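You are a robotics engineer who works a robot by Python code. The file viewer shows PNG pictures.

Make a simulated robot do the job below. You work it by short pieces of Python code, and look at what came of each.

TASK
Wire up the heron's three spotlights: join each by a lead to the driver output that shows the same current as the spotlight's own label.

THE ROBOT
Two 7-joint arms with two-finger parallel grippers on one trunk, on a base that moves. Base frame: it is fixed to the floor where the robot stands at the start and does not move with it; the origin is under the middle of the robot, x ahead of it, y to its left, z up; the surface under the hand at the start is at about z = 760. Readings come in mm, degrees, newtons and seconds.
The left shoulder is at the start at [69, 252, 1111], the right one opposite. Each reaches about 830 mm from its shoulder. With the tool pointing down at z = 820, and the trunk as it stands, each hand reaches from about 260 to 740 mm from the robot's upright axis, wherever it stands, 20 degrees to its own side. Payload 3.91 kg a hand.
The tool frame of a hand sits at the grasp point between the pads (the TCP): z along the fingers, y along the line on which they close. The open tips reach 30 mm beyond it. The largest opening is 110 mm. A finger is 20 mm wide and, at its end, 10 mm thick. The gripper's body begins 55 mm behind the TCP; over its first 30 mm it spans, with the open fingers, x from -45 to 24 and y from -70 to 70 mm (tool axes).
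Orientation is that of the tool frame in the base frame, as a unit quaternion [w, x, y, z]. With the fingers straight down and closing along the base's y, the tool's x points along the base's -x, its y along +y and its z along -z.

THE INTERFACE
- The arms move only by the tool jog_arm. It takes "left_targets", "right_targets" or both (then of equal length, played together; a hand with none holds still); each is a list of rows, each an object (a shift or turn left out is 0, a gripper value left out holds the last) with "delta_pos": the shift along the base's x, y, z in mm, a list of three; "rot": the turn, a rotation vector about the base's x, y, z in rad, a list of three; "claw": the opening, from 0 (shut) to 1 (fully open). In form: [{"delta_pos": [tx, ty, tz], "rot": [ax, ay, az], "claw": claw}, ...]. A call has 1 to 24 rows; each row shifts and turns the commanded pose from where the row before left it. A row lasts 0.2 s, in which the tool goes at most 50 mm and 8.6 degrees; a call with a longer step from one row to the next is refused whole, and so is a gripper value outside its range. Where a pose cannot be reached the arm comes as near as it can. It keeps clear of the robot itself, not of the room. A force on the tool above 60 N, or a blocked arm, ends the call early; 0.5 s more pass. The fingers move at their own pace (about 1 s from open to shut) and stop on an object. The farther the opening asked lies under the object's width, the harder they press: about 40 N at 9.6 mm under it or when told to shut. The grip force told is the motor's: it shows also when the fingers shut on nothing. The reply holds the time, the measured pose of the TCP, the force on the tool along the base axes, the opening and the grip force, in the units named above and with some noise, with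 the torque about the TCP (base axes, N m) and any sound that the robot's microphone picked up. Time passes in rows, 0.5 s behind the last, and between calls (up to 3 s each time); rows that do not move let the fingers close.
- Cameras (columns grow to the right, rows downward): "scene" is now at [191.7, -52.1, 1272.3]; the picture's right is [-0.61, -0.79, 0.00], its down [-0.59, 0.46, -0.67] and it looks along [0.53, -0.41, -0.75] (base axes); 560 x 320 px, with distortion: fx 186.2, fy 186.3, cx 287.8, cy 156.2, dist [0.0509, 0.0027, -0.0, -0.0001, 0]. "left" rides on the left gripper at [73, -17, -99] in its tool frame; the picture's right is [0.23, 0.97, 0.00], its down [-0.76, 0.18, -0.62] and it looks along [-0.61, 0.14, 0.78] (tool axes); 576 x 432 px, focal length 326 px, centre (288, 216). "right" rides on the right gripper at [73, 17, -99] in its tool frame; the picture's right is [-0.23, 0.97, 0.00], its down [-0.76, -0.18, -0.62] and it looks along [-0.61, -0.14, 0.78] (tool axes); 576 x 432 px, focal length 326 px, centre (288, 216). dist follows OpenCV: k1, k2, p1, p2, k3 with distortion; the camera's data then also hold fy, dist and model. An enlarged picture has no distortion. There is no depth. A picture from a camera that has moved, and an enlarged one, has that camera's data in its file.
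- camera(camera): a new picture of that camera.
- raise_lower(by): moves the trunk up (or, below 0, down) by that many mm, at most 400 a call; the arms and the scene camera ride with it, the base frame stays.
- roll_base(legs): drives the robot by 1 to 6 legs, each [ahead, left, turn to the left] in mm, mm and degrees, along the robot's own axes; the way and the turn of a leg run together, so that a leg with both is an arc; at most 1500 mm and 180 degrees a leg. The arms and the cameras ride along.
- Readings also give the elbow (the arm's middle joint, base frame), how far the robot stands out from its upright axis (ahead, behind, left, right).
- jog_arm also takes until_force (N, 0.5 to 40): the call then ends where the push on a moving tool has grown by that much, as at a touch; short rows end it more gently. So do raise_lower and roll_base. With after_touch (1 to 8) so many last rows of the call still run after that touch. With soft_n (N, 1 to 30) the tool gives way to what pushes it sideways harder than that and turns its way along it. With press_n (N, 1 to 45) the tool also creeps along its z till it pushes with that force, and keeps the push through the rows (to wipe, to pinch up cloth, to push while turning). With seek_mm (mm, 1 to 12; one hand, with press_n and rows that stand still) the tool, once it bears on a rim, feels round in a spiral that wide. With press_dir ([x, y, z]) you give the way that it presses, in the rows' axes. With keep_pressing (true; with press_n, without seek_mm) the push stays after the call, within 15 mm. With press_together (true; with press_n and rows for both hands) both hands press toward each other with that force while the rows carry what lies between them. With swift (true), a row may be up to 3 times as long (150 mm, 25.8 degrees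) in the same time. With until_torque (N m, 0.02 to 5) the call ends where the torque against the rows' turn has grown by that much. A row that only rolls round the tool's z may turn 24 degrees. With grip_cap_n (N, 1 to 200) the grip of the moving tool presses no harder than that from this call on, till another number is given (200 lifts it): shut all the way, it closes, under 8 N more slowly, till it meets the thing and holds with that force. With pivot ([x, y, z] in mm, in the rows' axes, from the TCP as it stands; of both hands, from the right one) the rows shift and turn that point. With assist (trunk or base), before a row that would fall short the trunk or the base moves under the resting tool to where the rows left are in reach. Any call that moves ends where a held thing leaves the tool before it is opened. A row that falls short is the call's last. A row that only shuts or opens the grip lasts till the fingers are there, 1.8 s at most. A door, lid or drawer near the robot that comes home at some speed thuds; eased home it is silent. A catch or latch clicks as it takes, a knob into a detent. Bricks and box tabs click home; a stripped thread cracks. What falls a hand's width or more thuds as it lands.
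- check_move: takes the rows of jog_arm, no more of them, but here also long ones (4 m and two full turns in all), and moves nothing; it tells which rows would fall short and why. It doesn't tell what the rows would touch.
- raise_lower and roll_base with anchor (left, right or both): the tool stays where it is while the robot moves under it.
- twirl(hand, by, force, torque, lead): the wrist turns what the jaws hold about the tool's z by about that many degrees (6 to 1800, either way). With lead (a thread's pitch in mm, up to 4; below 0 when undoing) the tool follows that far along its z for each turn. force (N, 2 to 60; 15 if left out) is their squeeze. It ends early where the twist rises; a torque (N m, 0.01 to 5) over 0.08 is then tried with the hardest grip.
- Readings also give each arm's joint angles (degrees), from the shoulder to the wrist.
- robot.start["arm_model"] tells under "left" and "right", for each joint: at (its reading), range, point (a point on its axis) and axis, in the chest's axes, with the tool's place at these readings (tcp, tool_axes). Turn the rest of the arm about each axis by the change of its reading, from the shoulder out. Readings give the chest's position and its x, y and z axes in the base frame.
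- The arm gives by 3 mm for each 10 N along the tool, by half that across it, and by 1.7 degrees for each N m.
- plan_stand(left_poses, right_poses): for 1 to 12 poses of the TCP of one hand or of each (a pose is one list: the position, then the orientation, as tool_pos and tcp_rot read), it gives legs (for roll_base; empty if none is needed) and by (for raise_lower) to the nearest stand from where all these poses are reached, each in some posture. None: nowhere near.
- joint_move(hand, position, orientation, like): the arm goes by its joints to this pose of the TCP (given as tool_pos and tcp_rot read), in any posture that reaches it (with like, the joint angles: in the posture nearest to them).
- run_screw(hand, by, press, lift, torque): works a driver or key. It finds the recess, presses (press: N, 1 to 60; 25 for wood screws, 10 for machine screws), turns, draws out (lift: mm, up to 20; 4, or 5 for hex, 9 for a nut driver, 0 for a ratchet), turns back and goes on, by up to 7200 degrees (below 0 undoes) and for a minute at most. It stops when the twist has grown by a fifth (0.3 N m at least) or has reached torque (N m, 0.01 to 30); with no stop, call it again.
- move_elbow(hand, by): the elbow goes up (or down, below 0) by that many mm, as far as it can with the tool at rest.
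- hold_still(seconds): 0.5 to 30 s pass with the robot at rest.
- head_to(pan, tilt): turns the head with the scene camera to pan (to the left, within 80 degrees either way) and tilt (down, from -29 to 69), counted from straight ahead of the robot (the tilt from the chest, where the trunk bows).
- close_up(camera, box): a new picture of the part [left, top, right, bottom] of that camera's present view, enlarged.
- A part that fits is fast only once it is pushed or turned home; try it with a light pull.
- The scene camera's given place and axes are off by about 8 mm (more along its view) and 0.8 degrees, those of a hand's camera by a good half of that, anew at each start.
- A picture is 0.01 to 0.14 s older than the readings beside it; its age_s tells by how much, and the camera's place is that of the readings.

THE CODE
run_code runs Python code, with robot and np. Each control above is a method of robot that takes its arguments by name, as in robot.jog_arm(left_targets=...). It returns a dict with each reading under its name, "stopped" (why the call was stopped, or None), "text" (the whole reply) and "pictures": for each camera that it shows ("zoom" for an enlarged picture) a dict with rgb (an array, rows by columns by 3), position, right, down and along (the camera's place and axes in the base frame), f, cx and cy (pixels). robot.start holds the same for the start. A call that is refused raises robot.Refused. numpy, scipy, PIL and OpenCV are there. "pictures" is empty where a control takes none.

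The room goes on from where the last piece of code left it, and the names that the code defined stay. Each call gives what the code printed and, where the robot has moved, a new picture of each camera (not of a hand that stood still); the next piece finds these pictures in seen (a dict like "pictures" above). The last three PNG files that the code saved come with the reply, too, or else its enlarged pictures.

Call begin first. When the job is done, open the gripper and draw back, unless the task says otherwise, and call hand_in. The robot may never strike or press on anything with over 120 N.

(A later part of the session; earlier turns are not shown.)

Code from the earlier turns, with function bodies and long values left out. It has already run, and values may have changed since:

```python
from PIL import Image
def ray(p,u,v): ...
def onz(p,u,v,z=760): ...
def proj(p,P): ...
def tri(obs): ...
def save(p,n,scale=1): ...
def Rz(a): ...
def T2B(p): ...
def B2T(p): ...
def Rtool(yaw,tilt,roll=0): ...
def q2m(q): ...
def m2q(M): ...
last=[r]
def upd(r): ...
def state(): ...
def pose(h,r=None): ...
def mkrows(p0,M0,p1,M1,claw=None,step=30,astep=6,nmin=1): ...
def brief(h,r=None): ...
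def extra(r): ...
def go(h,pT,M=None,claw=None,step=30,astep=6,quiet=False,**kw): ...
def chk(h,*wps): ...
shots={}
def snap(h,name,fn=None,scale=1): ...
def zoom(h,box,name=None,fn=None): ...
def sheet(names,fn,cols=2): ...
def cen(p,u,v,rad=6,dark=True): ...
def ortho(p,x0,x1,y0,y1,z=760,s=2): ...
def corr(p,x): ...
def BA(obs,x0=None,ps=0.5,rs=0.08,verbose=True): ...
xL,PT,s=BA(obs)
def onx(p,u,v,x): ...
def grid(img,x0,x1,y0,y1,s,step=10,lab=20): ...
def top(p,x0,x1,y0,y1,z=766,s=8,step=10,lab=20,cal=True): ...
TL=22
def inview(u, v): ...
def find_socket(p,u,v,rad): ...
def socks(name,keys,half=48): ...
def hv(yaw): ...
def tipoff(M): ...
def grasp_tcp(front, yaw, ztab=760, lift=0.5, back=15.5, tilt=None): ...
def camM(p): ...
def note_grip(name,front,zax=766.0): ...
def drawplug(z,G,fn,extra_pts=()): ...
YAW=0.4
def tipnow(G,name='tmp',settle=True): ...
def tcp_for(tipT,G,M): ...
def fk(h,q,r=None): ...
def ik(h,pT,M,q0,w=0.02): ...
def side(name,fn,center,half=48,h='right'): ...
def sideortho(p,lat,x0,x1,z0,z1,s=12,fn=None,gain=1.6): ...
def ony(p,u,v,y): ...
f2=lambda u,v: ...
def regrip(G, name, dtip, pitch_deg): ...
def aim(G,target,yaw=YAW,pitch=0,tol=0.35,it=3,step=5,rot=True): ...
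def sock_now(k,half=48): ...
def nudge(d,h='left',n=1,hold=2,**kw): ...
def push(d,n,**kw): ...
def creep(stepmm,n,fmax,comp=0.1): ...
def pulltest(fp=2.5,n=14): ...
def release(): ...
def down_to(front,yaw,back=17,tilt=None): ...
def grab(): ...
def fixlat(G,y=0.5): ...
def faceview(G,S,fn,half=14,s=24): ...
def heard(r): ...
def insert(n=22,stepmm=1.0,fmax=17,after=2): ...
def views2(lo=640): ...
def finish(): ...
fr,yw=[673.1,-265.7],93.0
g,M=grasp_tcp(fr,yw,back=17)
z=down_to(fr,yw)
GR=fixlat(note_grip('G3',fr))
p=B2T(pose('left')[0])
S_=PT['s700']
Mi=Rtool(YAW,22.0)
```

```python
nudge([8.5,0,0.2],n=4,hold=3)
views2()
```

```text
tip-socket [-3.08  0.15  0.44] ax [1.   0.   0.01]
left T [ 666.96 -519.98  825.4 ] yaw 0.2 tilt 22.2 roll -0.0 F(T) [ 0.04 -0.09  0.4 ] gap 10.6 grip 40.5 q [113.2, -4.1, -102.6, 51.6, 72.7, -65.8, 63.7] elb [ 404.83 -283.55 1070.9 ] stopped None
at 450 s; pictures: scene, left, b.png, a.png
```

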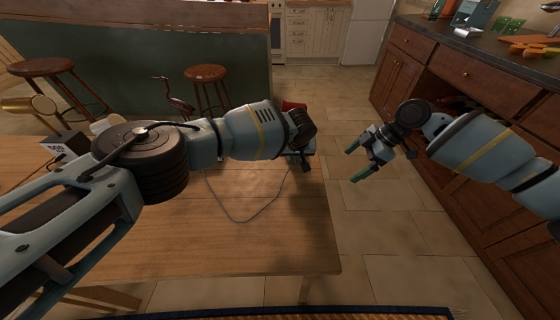

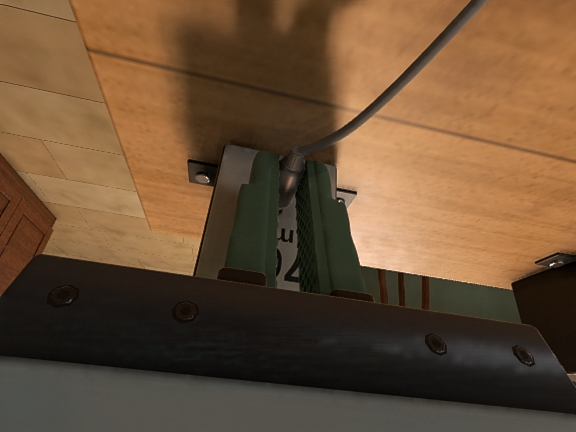

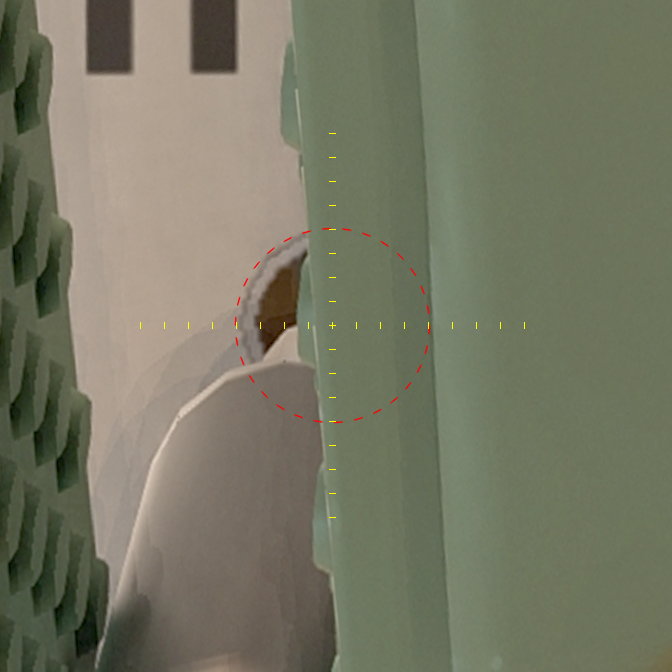

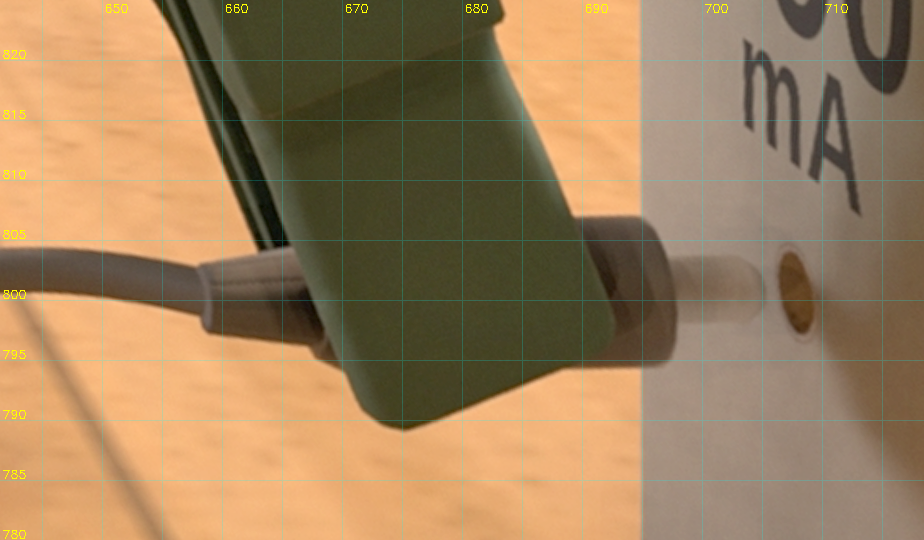

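```python
nudge([1.0,-0.15,-0.15],hold=2)
insert(n=9,fmax=5)
views2()
```

```text
[ 669.19 -519.09  825.7 ] [-0.32  0.38 -0.38]  
[ 669.88 -518.68  825.5 ] [-0.38  0.06  0.03]  
[ 670.56 -518.48  826.7 ] [-0.78  0.07 -0.41]  
[ 671.56 -519.02  825.8 ] [-1.55 -0.18 -0.85]  
[ 672.4  -519.42  826.  ] [-2.91  0.56 -0.48]  
[ 672.94 -519.4   826.  ] [-4.34  0.66 -0.58]  
[ 672.15 -519.85  826.8 ] [-5.34  0.74 -0.19]  
tip-socket [2.43 1.21 1.1 ] ax [ 1.  0. -0.]
left T [ 672.15 -519.85  826.8 ] yaw 0.3 tilt 21.3 roll 0.1 F(T) [-5.31  1.36  0.2 ] gap 10.6 grip 40.1 q [112.6, -5.6, -101.7, 47.4, 73.9, -66.0, 60.4] elb [ 403.92 -291.84 1066.7 ] stopped None
at 457 s; pictures: scene, left, b.png, a.png
```

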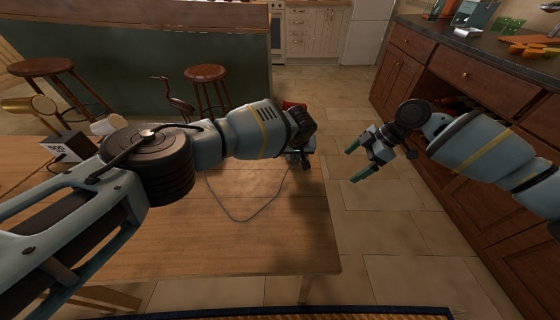

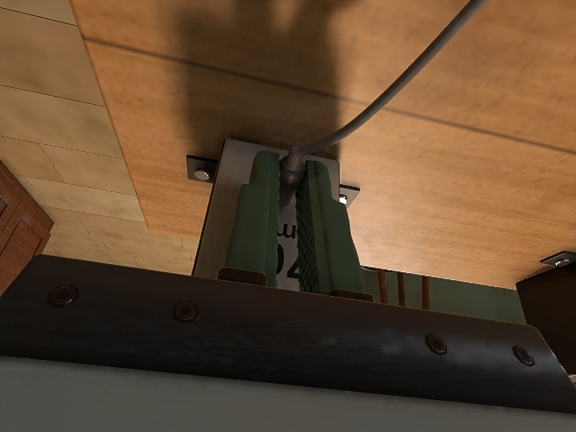

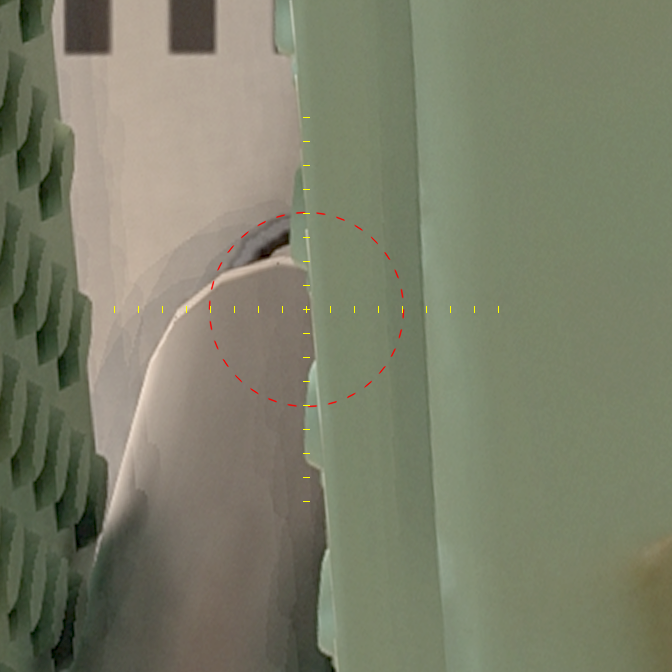

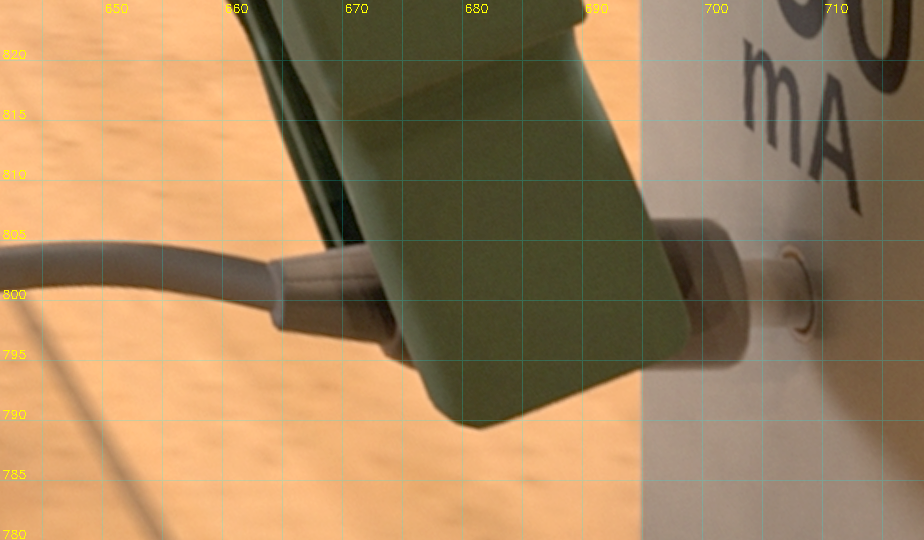

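```python
ok=finish()
if ok:
    go('right',[530,-730,950],Rtool(80,25),quiet=True)
    go('right',[430,-780,1030],Rtool(30,15))
    go('left',[520,-330,980],Rtool(0,15),claw=1)
    zoom('scene',[140,90,360,240],None,'c.png')
```

```text
[ 674.01 -519.36  826.  ] [-5.89 -0.37 -0.8 ]  
[ 674.28 -519.46  826.  ] [-7.07 -0.05 -0.84]  
[ 674.55 -520.32  826.5 ] [-8.31  1.96 -0.32]  
[ 674.73 -520.24  826.5 ] [-9.18  1.3  -0.47]  
[ 675.01 -518.15  825.8 ] [-10.03   0.87  -0.13]  
[ 677.61 -519.07  825.5 ] [-9.14  1.04 -0.6 ]  
[ 679.08 -519.18  824.2 ] [-9.24  0.64 -0.75]  ['heard: snap']
[ 679.66 -519.25  824.  ] [-9.46  0.78  0.59]  
snapped True
[ 679.66 -519.25  824.  ] [-9.1   1.09  1.05] 
[ 679.66 -519.25  824.  ] [-7.69  0.32  0.8 ] 
[ 679.62 -519.16  823.9 ] [-5.29 -0.01  0.74] 
[ 679.62 -519.16  823.9 ] [-2.95 -0.19 -1.77] 
[ 679.48 -519.11  823.8 ] [-0.44 -1.32 -1.39] 
[ 679.44 -519.02  823.7 ] [ 2.32 -3.37 -1.02] 
F [-3.2   0.4   1.85]
left T [ 680.19 -519.45  824.8 ] yaw 0.3 tilt 21.7 roll 0.1 F(T) [ 0.4  -0.15 -0.9 ] gap 28.6 grip 0.1 q [112.1, -6.7, -101.1, 44.2, 73.8, -65.5, 58.4] elb [ 402.23 -300.58 1065.4 ] stopped None
  >> left joints allow a turn about the tool's z of: [230.0, -120.0]
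left T [ 630.27 -519.45  894.4 ] yaw 0.3 tilt 21.8 roll 0.1 F(T) [0.37 0.16 0.3 ] gap 28.6 grip 0.0 q [121.2, 1.6, -100.5, 68.3, 75.1, -73.4, 71.9] elb [ 412.63 -253.37 1116.7 ] stopped None
  >> left joints allow a turn about the tool's z of: [240.0, -100.0]
right T [ 430.07 -780.34 1029.3 ] yaw 30.2 tilt 15.1 roll 0.5 F(T) [-0.32 -0.25  0.7 ] gap 110.1 grip 0.2 q [111.5, 69.2, -60.5, 126.7, 95.1, -95.7, 26.3] elb [  208.79 -1034.19  1104.4 ] stopped None
  >> right joints allow a turn about the tool's z of: [140.0, -190.0]
left T [ 519.46 -326.88  981.6 ] yaw -0.1 tilt 15.1 roll -0.3 F(T) [-0.39 -0.61  0.1 ] gap 110.0 grip 0.1 q [132.0, 39.7, -96.3, 112.1, 85.8, -83.5, 73.8] elb [ 352.91  -38.6  1170.8 ] stopped None
  >> left joints allow a turn about the tool's z of: [240.0, -100.0]
at 478 s; pictures: scene, right, left, a.png, c.png
```

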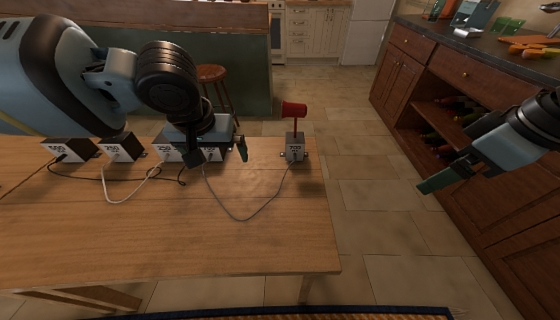

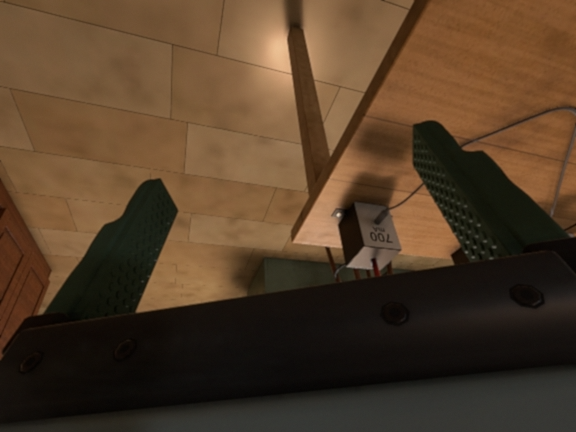

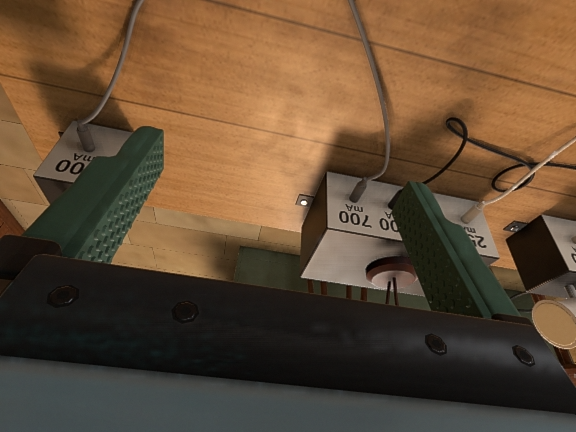

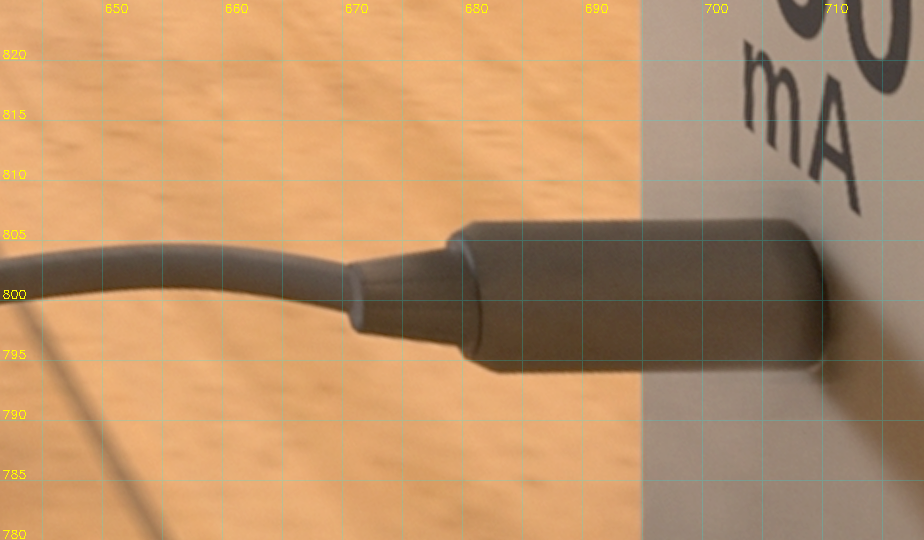

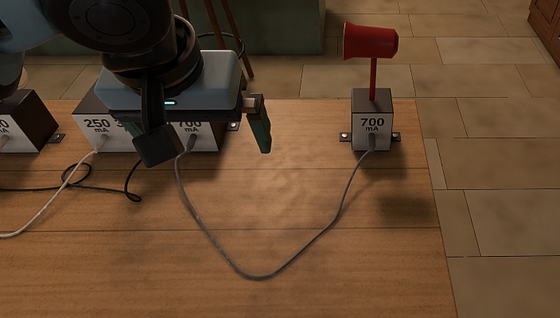

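```python
go('left',[430,-130,1030],Rtool(0,15),claw=1)
r=upd(robot.roll_base(legs=[[-10,380,0]]));brief('left');brief('right');extra(r)
upd(robot.hold_still(seconds=5));extra(last[0])
zoom('scene',[140,75,420,235],None,'a.png')
ps=robot.camera(camera='scene')['pictures']['scene']
tiles=[]
for k in('s500','s250','d250','d500','d700','s700'):
    u,v=proj(ps,T2B(PT[k]+[-5,0,12]));tiles.append(zoom('scene',[u-28,v-16,u+28,v+16])['rgb'])
Image.fromarray(np.vstack([np.hstack(tiles[i:i+2]) for i in(0,2,4)])).save('b.png')
```

```text
left T [ 432.42 -132.36 1028.8 ] yaw -0.1 tilt 15.2 roll 0.2 F(T) [-0.93  0.13  0.3 ] gap 110.0 grip 0.0 q [140.7, 77.5, -93.2, 128.6, 92.9, -91.8, 51.9] elb [ 182.2    90.86 1145.7 ] stopped None
  >> left joints allow a turn about the tool's z of: [220.0, -120.0]
left T [ 429.37  249.18 1029.7 ] yaw -0.2 tilt 15.1 roll 0.2 F(T) [-0.17  0.14  0.1 ] gap 110.0 grip 0.1 q [140.7, 77.4, -93.2, 128.6, 92.9, -91.9, 52.1] elb [ 178.5   471.14 1147.4 ] stopped None
right T [ 426.83 -397.13 1029.2 ] yaw 30.1 tilt 15.2 roll 0.5 F(T) [ 0.75 -0.21 -0.4 ] gap 110.1 grip 0.0 q [110.9, 69.2, -60.3, 126.8, 94.7, -95.6, 26.3] elb [ 207.7  -653.85 1105.3 ] stopped None
at 489 s; pictures: scene, right, left, a.png, b.png
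```

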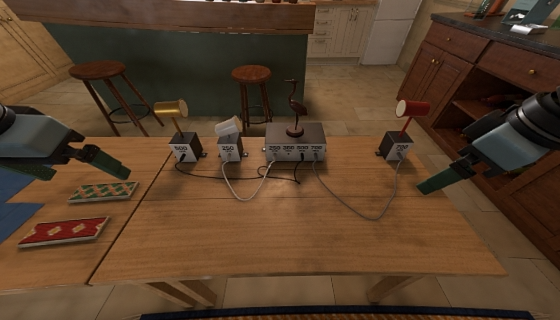

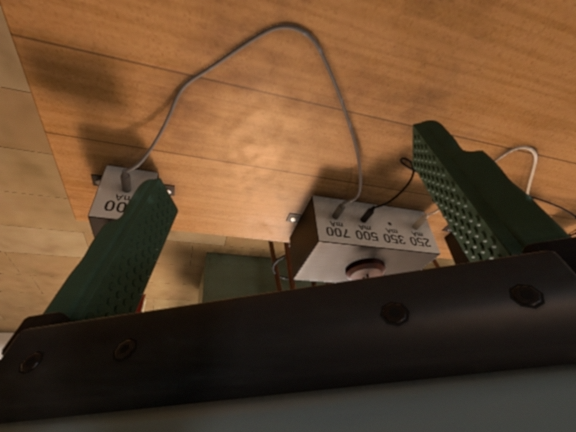

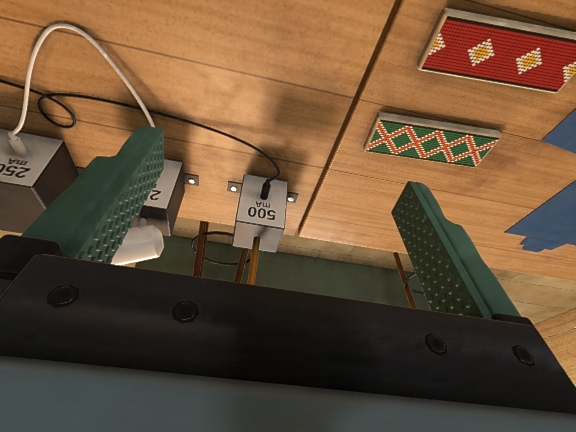

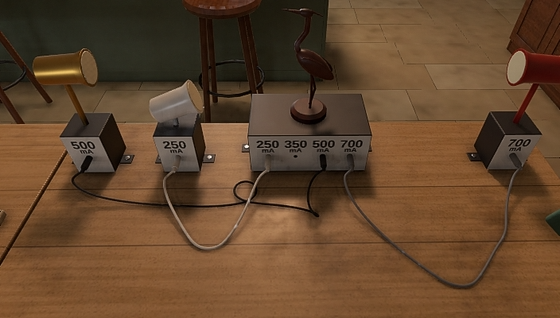

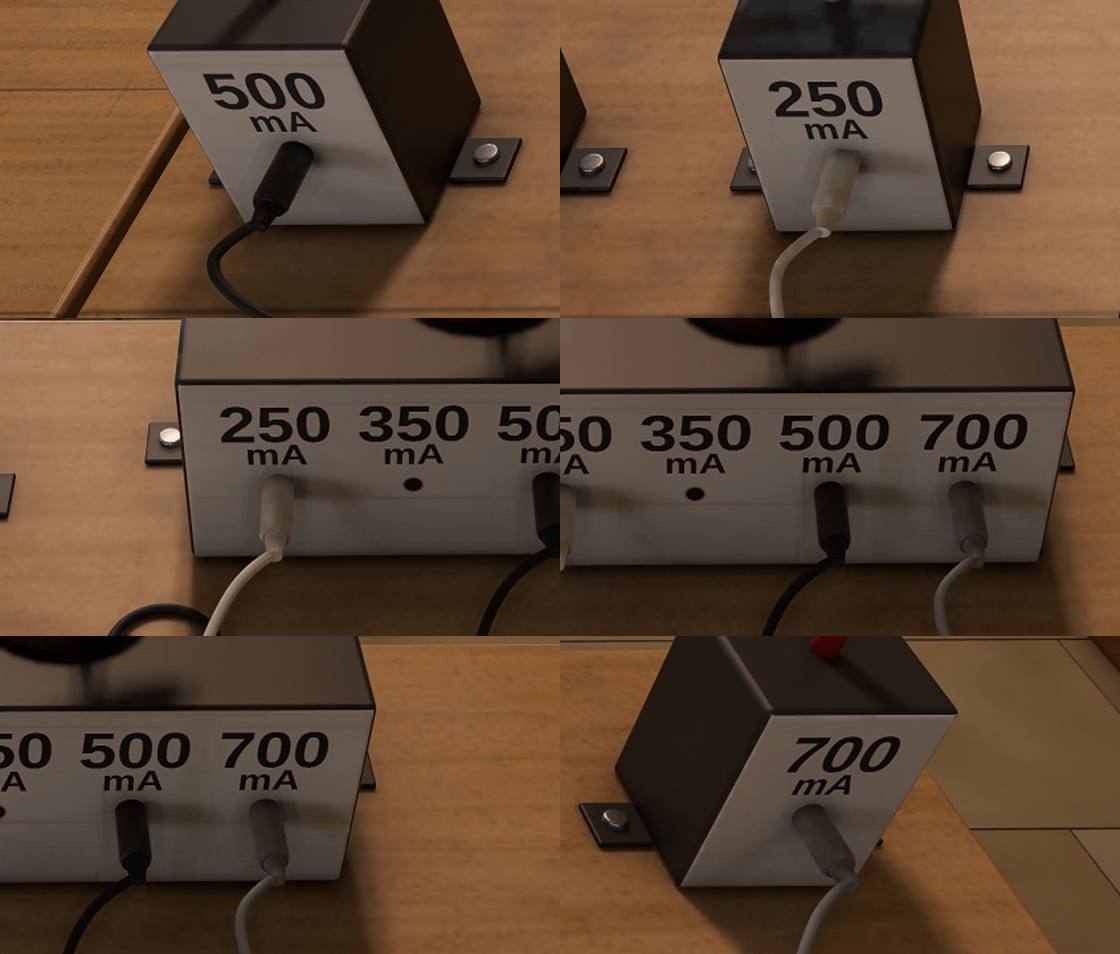

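Request:
hand_in()

```text
Handed in.
```

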